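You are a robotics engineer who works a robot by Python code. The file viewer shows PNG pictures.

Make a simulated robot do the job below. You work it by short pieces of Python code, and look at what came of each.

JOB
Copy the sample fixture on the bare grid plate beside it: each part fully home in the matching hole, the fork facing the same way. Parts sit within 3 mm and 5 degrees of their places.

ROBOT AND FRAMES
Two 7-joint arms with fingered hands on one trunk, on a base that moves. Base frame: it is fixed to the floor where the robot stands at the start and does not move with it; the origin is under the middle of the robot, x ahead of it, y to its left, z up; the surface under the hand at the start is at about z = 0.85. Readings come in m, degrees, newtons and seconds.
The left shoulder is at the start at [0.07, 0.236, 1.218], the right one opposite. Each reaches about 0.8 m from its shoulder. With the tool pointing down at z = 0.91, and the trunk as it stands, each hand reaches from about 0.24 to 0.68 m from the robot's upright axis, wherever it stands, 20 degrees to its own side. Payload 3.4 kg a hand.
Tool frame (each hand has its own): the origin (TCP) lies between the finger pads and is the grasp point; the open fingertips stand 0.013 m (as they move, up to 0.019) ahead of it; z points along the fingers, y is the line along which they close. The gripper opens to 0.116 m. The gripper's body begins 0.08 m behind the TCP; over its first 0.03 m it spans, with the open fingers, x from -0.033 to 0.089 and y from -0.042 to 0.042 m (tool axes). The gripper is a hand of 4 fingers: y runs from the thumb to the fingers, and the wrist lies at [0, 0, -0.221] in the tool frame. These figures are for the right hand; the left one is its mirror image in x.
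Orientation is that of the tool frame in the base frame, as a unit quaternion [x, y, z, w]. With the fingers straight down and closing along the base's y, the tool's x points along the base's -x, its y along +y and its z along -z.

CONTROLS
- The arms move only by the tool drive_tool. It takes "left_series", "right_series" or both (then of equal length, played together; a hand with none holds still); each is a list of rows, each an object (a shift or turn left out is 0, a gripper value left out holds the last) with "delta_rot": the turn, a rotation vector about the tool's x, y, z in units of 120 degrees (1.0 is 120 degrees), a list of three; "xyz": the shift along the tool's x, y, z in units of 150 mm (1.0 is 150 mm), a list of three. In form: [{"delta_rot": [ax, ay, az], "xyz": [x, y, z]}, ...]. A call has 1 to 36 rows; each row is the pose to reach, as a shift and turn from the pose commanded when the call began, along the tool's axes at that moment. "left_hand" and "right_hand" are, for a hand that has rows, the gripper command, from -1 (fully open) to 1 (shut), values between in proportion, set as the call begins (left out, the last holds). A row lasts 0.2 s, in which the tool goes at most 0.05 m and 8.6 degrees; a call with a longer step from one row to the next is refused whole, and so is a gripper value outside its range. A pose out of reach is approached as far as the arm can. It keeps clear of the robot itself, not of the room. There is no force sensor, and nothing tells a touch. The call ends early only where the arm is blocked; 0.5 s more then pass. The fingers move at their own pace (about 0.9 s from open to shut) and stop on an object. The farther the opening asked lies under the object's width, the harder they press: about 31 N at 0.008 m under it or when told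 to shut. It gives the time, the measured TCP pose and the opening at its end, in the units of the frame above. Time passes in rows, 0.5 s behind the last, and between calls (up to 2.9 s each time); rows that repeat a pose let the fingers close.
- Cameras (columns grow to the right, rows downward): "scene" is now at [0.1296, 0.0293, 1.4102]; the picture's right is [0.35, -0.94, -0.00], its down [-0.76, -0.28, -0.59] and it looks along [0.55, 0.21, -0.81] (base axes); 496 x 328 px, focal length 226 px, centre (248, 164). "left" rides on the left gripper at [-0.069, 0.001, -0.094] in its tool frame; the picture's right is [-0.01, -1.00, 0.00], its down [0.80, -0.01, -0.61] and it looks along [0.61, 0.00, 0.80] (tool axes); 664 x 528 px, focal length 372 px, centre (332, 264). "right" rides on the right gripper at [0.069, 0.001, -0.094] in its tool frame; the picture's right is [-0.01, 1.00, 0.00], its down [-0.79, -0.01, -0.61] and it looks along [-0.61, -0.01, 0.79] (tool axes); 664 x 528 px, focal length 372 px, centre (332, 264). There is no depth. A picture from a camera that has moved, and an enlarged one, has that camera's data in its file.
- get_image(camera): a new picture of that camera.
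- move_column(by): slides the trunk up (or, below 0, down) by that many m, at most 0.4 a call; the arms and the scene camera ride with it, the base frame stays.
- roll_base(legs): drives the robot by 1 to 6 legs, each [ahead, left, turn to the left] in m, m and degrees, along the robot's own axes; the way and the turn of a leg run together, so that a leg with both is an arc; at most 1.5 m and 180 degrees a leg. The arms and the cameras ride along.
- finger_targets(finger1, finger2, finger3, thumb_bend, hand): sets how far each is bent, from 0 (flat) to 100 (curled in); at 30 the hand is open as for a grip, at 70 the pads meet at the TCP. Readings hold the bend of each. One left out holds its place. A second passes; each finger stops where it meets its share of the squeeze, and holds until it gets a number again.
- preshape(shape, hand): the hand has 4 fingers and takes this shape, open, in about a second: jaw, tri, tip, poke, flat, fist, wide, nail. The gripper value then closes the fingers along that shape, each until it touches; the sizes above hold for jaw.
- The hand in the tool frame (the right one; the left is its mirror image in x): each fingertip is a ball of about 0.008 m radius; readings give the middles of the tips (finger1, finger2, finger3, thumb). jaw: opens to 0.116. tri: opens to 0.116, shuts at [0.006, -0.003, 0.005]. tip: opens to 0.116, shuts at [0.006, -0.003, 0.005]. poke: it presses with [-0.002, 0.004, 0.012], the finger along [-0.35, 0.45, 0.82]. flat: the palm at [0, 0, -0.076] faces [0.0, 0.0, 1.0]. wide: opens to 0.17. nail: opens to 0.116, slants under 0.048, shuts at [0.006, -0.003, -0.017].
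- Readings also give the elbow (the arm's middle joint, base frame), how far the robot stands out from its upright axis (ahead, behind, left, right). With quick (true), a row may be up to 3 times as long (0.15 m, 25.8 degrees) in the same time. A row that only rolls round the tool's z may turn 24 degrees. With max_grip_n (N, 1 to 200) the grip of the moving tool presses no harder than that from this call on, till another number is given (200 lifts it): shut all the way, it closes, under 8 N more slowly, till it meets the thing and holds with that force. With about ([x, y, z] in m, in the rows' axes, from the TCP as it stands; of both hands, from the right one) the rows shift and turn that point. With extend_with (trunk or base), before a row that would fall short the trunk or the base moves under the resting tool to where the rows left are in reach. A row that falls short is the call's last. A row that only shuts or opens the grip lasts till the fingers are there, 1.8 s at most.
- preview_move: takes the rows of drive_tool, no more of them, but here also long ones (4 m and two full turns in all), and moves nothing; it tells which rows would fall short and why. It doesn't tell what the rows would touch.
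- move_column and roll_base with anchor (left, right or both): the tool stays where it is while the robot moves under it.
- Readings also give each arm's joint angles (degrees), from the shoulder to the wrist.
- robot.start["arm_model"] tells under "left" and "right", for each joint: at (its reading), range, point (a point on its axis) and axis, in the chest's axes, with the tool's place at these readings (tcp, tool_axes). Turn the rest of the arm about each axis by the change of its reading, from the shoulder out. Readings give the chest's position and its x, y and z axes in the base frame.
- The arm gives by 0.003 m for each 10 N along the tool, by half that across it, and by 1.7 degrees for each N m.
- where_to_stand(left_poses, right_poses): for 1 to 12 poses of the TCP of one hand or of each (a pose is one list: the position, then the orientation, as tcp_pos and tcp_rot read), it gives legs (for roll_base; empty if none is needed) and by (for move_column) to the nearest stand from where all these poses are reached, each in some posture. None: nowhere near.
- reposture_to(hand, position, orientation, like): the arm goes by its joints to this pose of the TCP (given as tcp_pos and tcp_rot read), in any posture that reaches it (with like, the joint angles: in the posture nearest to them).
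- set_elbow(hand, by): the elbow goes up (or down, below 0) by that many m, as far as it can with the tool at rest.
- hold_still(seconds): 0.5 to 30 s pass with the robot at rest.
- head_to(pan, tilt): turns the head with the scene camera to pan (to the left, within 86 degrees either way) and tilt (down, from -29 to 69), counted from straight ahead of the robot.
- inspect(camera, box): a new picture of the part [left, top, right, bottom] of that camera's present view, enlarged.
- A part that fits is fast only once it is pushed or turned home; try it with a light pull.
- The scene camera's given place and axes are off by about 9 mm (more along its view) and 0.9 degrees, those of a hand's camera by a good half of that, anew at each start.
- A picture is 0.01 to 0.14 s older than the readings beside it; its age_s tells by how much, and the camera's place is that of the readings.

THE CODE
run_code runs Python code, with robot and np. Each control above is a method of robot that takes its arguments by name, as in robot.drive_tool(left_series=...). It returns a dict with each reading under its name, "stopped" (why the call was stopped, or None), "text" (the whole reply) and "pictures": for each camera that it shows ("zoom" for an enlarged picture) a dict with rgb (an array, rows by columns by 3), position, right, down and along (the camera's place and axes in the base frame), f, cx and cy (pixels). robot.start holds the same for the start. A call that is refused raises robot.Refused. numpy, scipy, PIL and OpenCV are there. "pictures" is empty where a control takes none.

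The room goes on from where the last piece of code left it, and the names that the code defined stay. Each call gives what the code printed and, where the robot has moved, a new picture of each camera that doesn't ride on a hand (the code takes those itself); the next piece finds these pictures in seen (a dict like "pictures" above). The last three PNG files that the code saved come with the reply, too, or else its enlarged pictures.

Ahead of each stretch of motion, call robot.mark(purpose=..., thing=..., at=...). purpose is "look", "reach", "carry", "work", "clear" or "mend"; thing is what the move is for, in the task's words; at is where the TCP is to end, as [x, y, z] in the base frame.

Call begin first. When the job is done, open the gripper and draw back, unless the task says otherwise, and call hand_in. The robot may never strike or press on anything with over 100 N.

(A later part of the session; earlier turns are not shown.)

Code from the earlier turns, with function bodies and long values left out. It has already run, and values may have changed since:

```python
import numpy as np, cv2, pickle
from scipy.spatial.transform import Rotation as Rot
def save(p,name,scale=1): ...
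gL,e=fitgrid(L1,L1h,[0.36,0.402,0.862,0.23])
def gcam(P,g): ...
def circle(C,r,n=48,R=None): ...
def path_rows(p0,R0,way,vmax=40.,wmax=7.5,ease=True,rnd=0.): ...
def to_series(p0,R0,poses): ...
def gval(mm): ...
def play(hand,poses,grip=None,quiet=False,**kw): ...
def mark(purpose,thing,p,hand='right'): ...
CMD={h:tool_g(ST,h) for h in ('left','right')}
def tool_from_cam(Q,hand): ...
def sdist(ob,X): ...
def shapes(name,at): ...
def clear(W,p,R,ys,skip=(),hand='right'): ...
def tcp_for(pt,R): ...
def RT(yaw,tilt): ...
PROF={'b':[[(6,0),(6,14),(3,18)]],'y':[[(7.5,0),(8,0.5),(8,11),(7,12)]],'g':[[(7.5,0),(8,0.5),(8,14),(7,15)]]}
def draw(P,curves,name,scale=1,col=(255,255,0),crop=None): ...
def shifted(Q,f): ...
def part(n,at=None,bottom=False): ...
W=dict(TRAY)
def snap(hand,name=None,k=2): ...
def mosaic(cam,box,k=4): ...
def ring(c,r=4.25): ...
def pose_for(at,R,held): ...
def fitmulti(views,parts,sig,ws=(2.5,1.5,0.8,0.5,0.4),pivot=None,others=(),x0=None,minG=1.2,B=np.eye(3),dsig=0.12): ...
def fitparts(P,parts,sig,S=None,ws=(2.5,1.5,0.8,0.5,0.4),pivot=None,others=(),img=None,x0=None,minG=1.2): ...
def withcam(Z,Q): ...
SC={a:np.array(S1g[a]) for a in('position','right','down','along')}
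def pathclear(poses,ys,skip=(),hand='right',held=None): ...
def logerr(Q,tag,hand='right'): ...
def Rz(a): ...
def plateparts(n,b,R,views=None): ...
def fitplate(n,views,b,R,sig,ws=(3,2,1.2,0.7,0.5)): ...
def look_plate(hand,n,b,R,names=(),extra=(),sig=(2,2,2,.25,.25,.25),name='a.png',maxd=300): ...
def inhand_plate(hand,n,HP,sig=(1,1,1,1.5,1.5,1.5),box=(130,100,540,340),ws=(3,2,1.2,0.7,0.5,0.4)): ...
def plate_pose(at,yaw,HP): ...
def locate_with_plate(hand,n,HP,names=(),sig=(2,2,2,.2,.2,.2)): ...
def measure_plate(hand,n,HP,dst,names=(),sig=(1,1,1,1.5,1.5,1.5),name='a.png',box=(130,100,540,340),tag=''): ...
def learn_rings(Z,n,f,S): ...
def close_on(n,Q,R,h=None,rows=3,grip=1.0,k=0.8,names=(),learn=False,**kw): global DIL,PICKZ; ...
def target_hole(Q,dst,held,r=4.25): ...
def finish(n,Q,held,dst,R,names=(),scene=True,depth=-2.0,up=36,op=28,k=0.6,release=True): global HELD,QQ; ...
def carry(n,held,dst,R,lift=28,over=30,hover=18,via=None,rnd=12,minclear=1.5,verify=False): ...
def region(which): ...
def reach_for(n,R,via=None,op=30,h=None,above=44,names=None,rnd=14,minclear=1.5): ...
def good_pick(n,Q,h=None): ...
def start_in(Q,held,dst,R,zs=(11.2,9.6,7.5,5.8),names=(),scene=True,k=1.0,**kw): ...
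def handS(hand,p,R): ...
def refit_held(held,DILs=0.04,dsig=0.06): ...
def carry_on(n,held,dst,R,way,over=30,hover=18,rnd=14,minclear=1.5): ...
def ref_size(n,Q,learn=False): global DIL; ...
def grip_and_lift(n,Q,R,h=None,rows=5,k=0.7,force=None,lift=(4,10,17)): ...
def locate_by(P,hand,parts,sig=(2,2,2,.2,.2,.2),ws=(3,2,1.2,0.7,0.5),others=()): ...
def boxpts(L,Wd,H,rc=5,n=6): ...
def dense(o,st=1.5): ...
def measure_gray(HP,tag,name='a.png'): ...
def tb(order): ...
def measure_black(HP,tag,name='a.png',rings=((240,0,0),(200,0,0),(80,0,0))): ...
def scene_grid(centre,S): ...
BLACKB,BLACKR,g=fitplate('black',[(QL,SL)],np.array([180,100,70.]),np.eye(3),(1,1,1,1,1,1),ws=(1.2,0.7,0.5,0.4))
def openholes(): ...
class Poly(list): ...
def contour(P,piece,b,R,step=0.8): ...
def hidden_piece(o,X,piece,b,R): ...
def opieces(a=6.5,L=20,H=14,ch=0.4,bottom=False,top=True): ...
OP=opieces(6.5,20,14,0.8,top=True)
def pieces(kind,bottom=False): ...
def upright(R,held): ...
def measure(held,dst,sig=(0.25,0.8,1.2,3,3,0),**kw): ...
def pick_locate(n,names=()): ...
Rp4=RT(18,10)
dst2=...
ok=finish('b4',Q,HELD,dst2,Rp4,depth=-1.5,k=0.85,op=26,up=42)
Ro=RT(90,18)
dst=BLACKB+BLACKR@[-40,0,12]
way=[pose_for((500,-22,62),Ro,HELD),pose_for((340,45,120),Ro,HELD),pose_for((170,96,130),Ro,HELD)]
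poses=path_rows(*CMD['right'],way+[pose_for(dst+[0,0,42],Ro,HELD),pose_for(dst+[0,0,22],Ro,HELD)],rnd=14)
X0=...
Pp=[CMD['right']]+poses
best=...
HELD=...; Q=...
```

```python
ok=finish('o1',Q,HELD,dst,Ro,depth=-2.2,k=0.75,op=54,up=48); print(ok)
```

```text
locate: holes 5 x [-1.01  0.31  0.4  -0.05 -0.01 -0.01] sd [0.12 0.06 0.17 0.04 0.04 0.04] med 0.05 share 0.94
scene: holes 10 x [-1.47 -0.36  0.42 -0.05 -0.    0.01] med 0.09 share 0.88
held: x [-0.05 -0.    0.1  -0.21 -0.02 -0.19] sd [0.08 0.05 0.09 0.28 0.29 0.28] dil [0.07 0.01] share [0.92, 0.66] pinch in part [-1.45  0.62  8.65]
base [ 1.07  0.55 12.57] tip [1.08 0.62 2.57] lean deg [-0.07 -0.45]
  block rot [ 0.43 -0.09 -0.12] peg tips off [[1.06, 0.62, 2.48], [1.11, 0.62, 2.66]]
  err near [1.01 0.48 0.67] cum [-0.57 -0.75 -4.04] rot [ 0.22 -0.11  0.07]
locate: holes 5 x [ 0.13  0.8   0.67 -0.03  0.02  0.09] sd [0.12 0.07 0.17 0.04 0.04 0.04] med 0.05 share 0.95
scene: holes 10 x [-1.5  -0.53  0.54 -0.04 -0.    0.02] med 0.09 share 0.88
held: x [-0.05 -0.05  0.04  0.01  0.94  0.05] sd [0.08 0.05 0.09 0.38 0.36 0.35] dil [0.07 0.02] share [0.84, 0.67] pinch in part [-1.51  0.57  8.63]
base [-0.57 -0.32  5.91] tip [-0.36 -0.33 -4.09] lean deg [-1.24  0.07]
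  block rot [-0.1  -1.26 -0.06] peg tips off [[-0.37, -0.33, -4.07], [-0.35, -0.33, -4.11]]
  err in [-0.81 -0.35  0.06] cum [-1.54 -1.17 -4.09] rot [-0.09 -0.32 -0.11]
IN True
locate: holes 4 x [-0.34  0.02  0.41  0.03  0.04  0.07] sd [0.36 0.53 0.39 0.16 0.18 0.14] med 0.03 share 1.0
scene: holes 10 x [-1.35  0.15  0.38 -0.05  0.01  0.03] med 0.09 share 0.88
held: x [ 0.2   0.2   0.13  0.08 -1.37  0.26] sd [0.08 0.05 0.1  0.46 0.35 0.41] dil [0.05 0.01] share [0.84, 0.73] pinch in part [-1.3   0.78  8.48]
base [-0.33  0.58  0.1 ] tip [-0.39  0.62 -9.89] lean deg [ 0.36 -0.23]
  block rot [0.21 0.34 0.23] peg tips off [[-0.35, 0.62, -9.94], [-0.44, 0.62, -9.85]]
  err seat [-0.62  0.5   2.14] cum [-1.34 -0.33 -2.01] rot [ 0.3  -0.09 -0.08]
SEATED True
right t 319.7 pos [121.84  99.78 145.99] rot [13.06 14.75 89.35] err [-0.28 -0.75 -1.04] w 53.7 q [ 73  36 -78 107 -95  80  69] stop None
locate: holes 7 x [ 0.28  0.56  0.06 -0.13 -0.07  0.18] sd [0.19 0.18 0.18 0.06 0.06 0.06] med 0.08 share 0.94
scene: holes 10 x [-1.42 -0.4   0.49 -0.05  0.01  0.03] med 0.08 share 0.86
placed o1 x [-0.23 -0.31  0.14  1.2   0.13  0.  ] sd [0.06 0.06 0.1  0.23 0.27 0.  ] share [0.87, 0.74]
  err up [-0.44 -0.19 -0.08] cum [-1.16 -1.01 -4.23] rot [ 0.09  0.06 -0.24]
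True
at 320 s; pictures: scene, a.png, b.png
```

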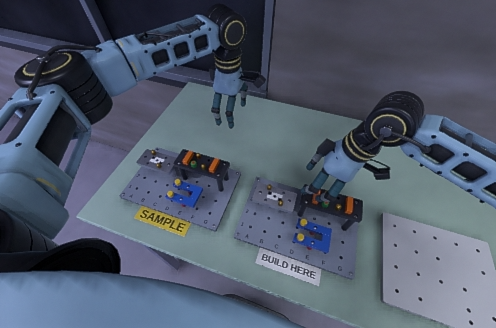

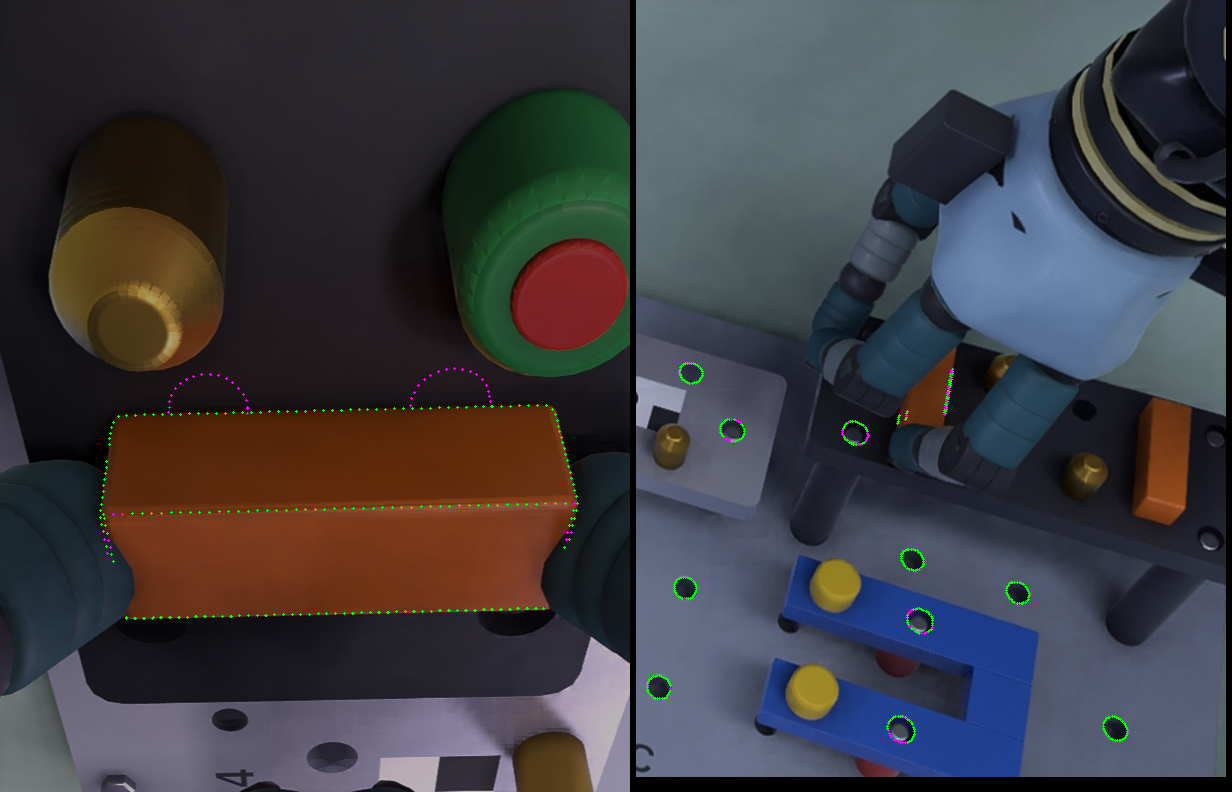

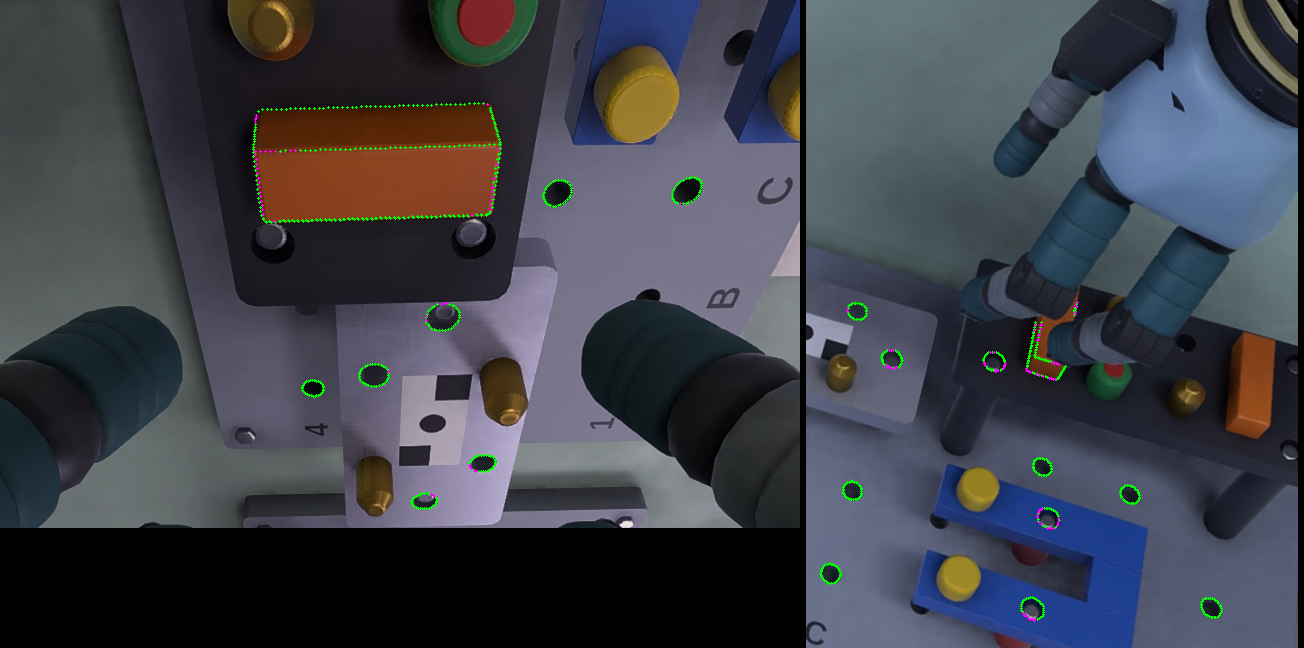

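```python
PA=mosaic('right',[166,0,581,400],4); QA,fA=locate_by(PA,'right',[ring(c) for c in ((80,0,0),(80,40,0),(40,120,0),(40,0,0))]); SA=handS('right',*tool_from_cam(QA,'right'))
Re=RT(90,20)
poses=path_rows(*CMD['right'],[(np.array([200,90,175.]),Re),(np.array([400,60,165.]),Re)],rnd=30)
t=robot.preview_move(right_series=to_series(*CMD['right'],poses))['text']; print(t[:40],pathclear(poses,[(66,66)]))
if 'every row is in reach' in t:
    mark('clear','fixture',poses[-1][0]); play('right',poses,grip=gval(100))
    P=snap('right','a.png')
    Z=mosaic('scene',[115,130,375,290],6); save(Z,'b.png')
```

```text
locate_by: x [ 0.37  0.15 -0.07 -0.02 -0.02  0.06] sd [0.68 0.7  0.56 0.13 0.17 0.1 ] share 0.82 n 102
every row is in reach
right fingertips a (np.float64(52.7), 'b4', 1)
right t 322.7 pos [399.26  61.04 164.79] rot [15.62 15.65 89.27] err [-0.74  1.04 -0.21] w 99.5 q [ 64  86 -67 116 -75  79  26] stop None
at 323 s; pictures: scene, a.png, b.png
```

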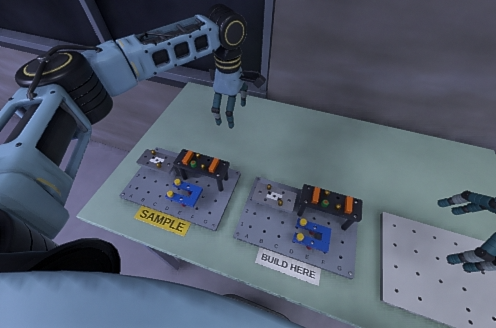

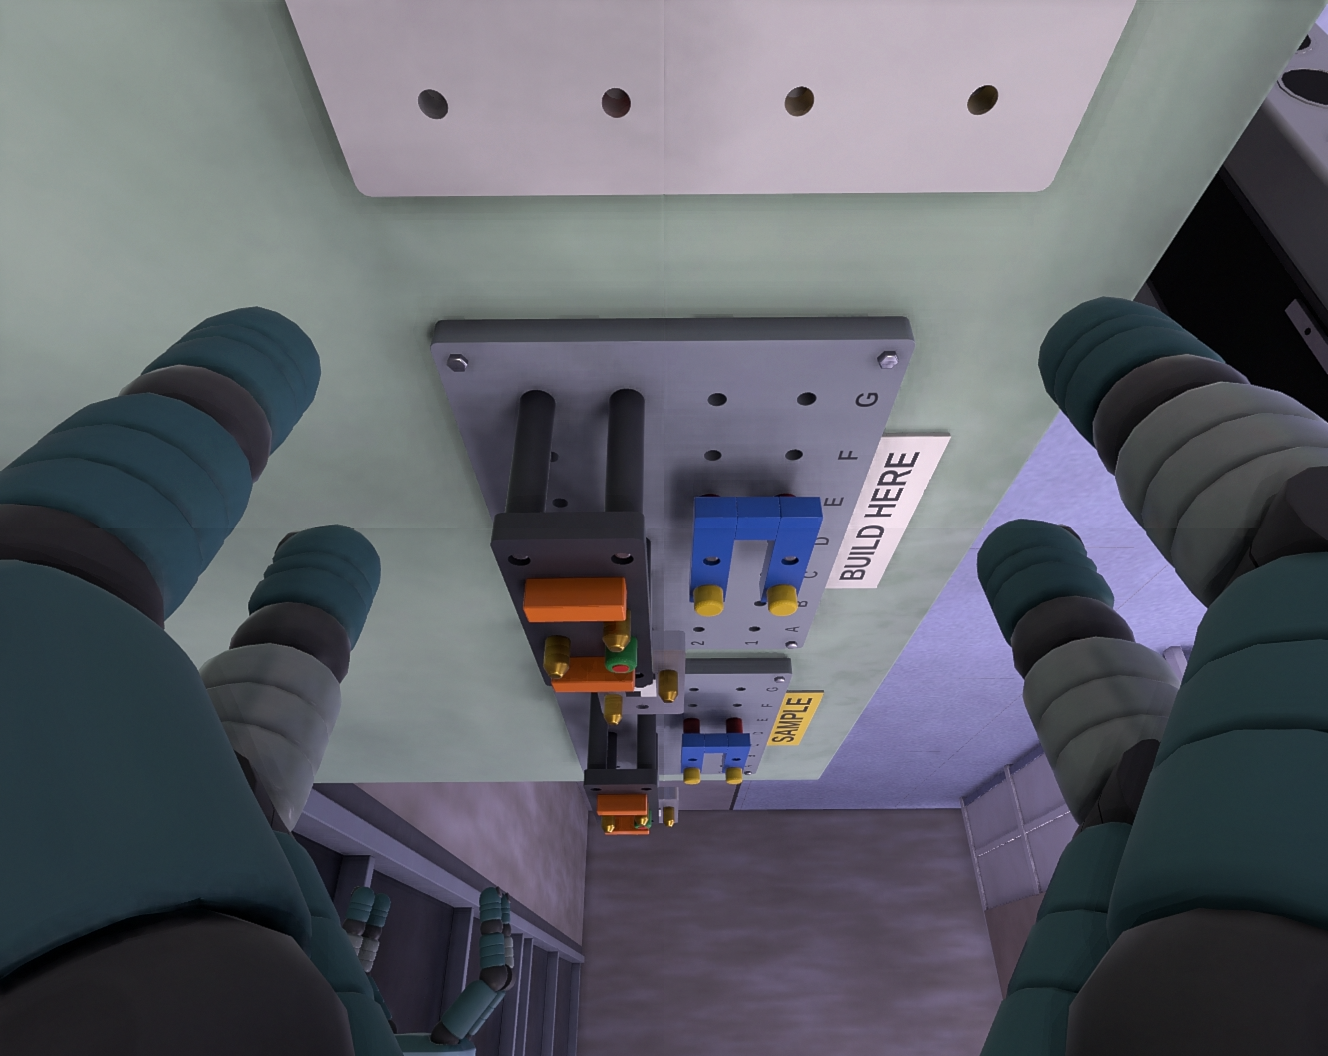

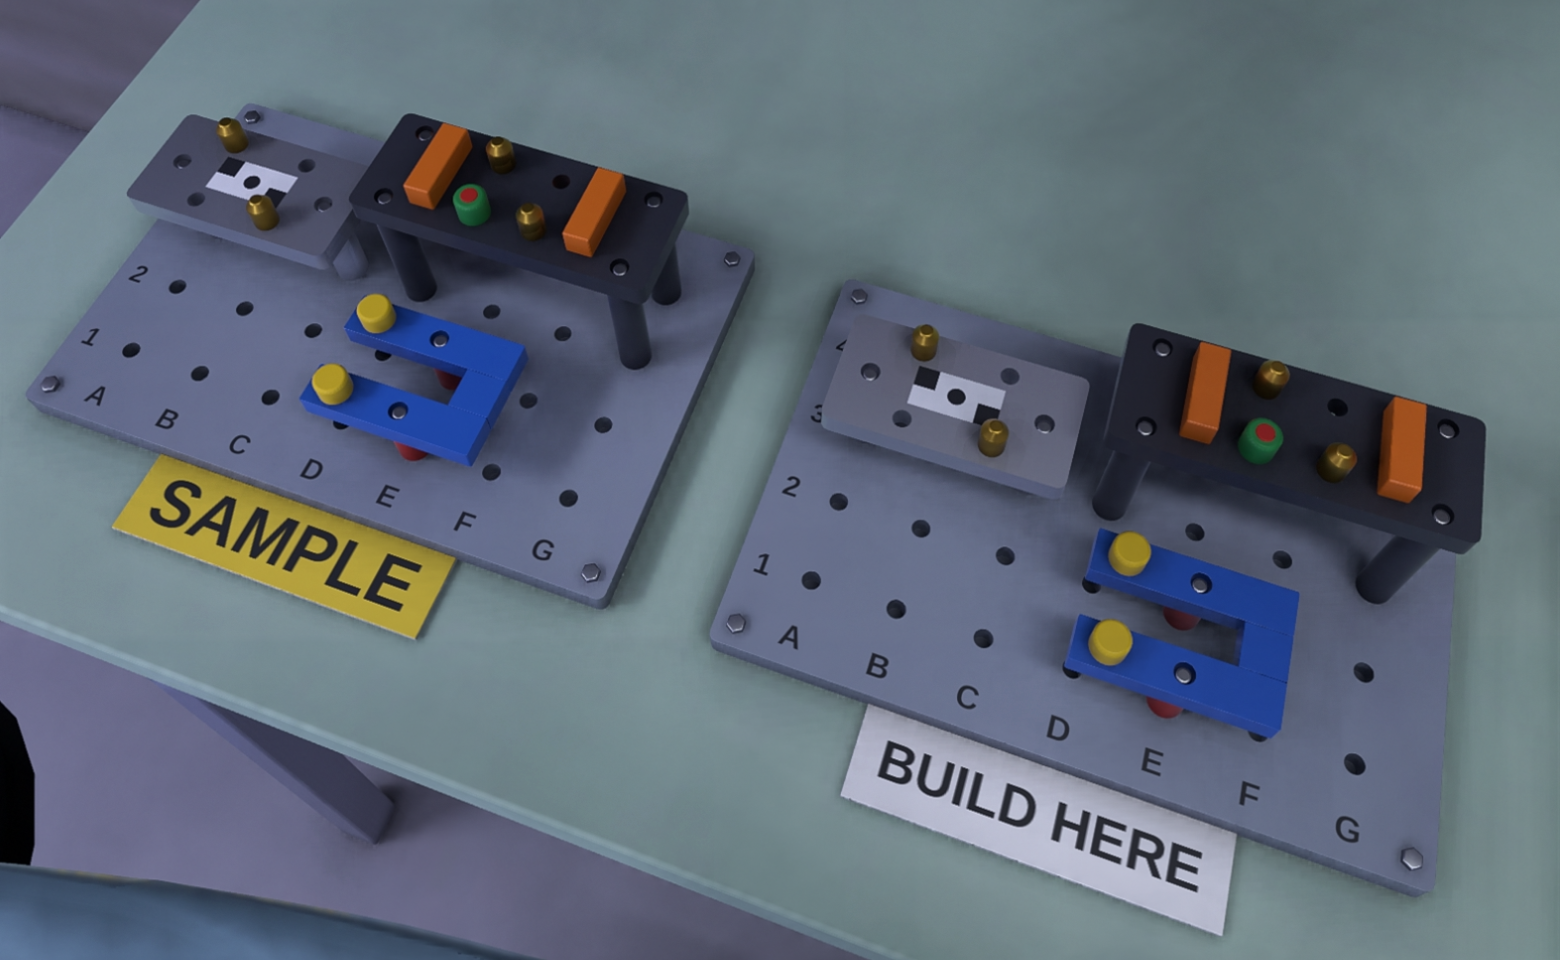

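```python
P=mosaic('right',[200,20,520,430],5)
QF,f=locate_by(P,'right',[ring(c) for c in ((370,132.5,0),(370,77.5,0),(370,22.5,0),(370,-32.5,0),(240,0,0),(240,40,0),(200,0,0),(200,40,0),(160,120,0),(0,0,0),(0,40,0),(-120,0,0),(-120,40,0))],sig=(2,2,2,.3,.3,.3))
SF=mosaic('scene',[115,130,375,290],6); SF['position']=SC['position']+(gcam(SF,gL)['position']-SC['given'])*[0,0,1]
for a in('right','down','along'): SF[a]=SC[a]
vis=[(0,0),(0,40),(40,0),(40,40),(80,0),(80,40),(160,80),(200,80),(240,0),(240,40)]
fs=fitparts(SF,[ring((u+d,v,0)) for u,v in vis for d in(0,-360)],(4,4,2,.2,.2,.2),None,ws=(5,3.5,2.5,1.2,0.8,0.6),pivot=SF['position']); SF=shifted(SF,fs); print('scene',fs['x'].round(2),round(fs['share'],2))
NOM={'b1':(60,62,57),'b2':(20,98,57),'b3':(195,85,82),'b4':(165,115,82),'g':(165,85,82),'y1':(128,0,37),'y2':(128,40,37),'o1':(140,100,82),'o2':(220,100,82)}
def pcs(n): return [OP[0]] if n[0]=='o' else [q for q in PROF[n[0]] if len(q)>1]
curS=[];curF=[]
for n,at in NOM.items():
    at=np.array(at,float); oth=[(pcs(m),np.array(a2,float),np.eye(3)) for m,a2 in NOM.items() if m!=n]
    g=fitmulti([(SF,None),(QF,None)],[(pcs(n),at,np.eye(3))],(1,1,2,2,2,2 if n[0]=='o' else 0),ws=(2,1.2,0.7,0.5),others=oth,minG=0.6)
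    print(n,g['x'].round(2),[round(v['share'],2) for v in g['V']])
    for d in(0,-360):
        for C,cur in((SF,curS),(QF,curF)):
            for pc in pcs(n): X,_=contour(C,pc,at+[d,0,0],np.eye(3),step=2); cur.append((X+at+[d,0,0],(0,255,255)))
# plates by their outline
forkV=np.array([[x,y,z] for x in(120,186) for y in(-10,50) for z in(25,37)],float)
for d in(0,-360):
    for cur in(curS,curF):
        for c,L,Wd in(((40,80,57),55,28),((180,100,82),75,30)): cur.append((dense(boxpts(L,Wd,0)[:24],4)+c+[d,0,0],(255,255,0)))
        for c in((160,0,37),(160,40,37),(0,80,57),(80,80,57),(120,80,82),(120,120,82),(240,80,82),(240,120,82)): cur.append((circle(np.array(c)+[d,0,0],4.4,16),(255,0,255)))
        for c in((0,80,0),(80,80,0),(120,80,0),(120,120,0),(240,80,0),(240,120,0),(160,0,0),(160,40,0)): cur.append((circle(np.array(c,float)+[d,0,0],8,20),(255,128,0)))
draw(SF,curS,'a.png'); draw(QF,curF,'b.png',crop=(200,850,1200,2050))
```

```text
locate_by: x [-0.07  1.06  1.93  0.05  0.03  0.06] sd [0.05 0.19 0.12 0.04 0.01 0.01] share 0.86 n 442
scene [-3.88  0.77  0.09 -0.06 -0.16  0.01] 0.99
b1 [0.43 0.47 0.16 0.08 0.22 0.  ] [0.75, 0.94]
b2 [-0.26  0.07  0.25 -0.38 -0.26  0.  ] [0.86, 0.82]
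b3 [-0.1  -0.18  0.36  0.42  0.15  0.  ] [0.89, 0.95]
b4 [-0.44 -0.45  0.21  0.49  0.51  0.  ] [0.77, 0.98]
g [-0.5  -0.43  0.11 -0.23  0.1   0.  ] [0.89, 0.94]
y1 [ 0.13  0.55  0.06  0.5  -0.15  0.  ] [0.93, 0.9]
y2 [ 0.39  0.44  0.07  0.1  -0.34  0.  ] [0.8, 0.87]
o1 [-0.43 -0.68  0.32 -0.07 -0.55  0.66] [0.92, 0.95]
o2 [-0.16 -0.12  0.28  0.02 -1.14  1.13] [0.9, 1.0]
at 323 s; pictures: a.png, b.png
```

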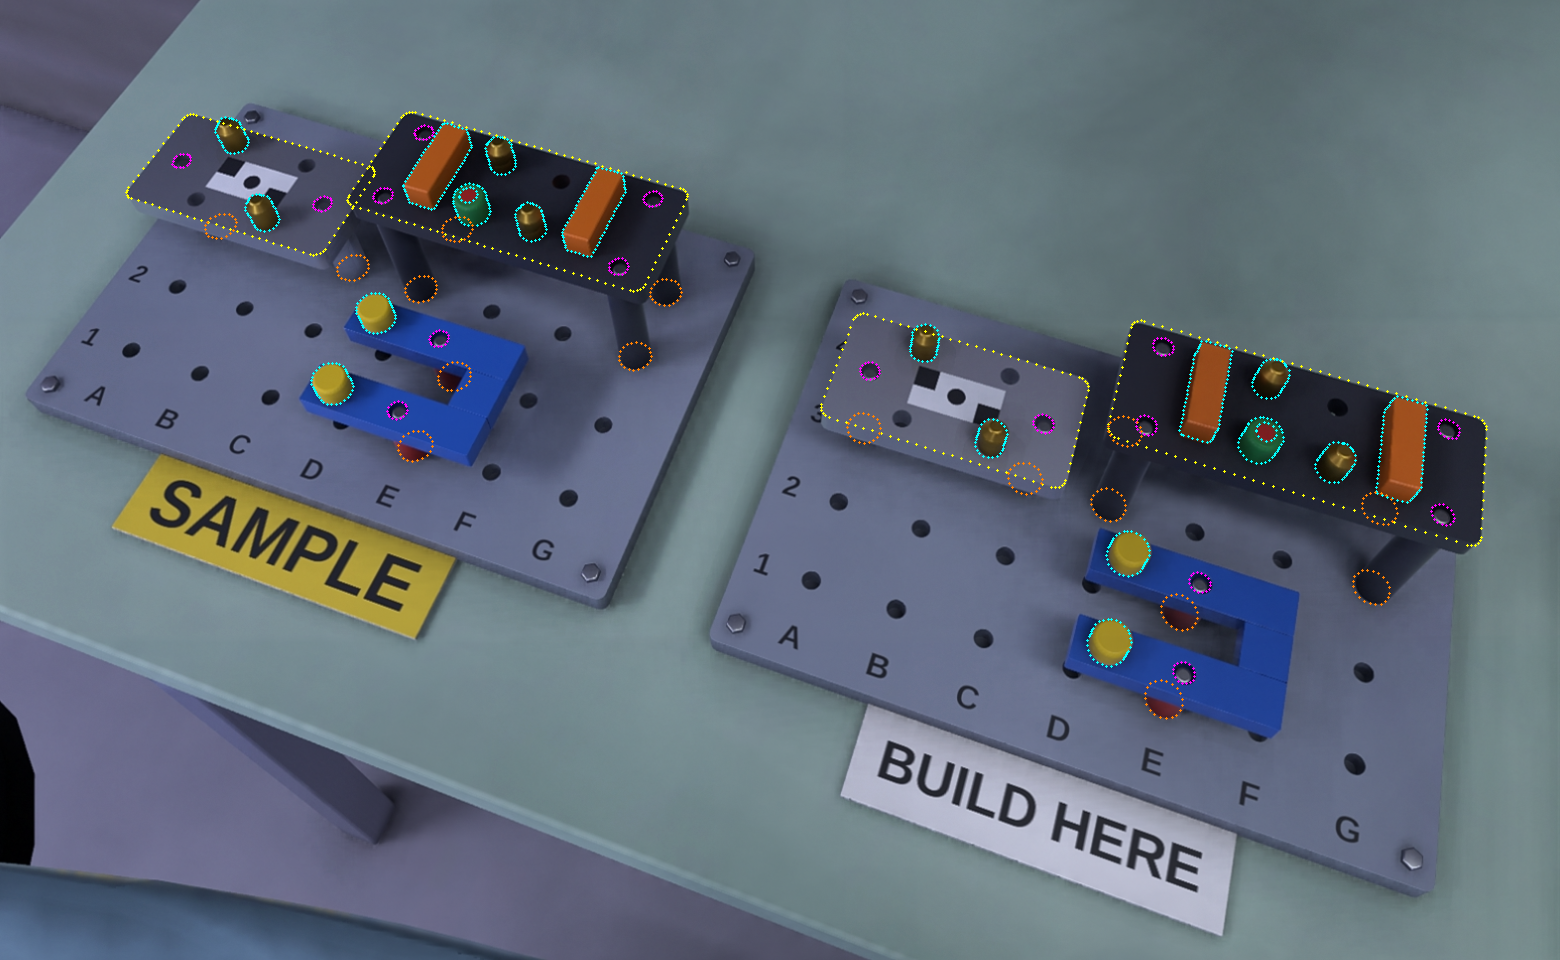

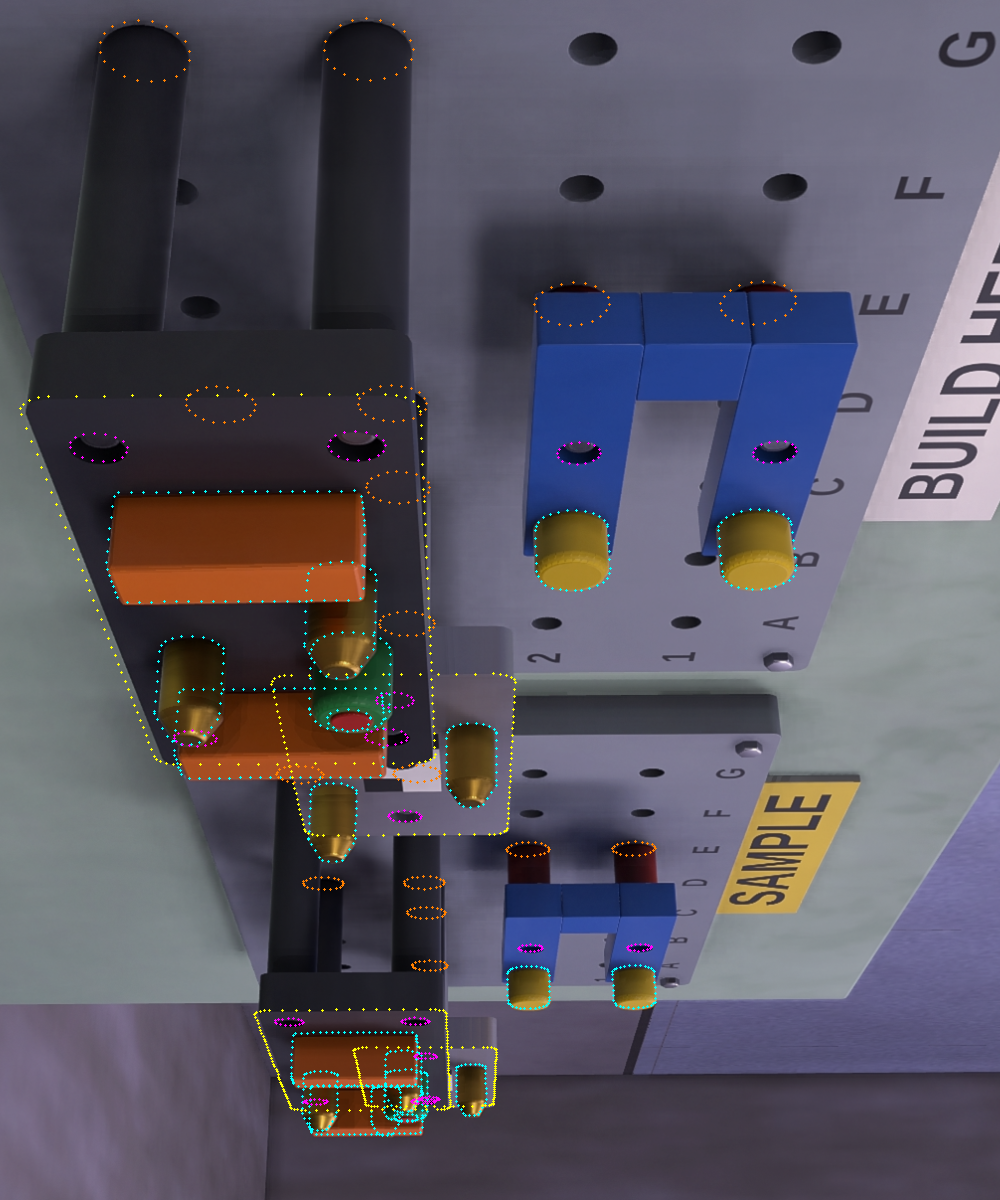

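Request:
hand_in()

```text
Handed in.
```

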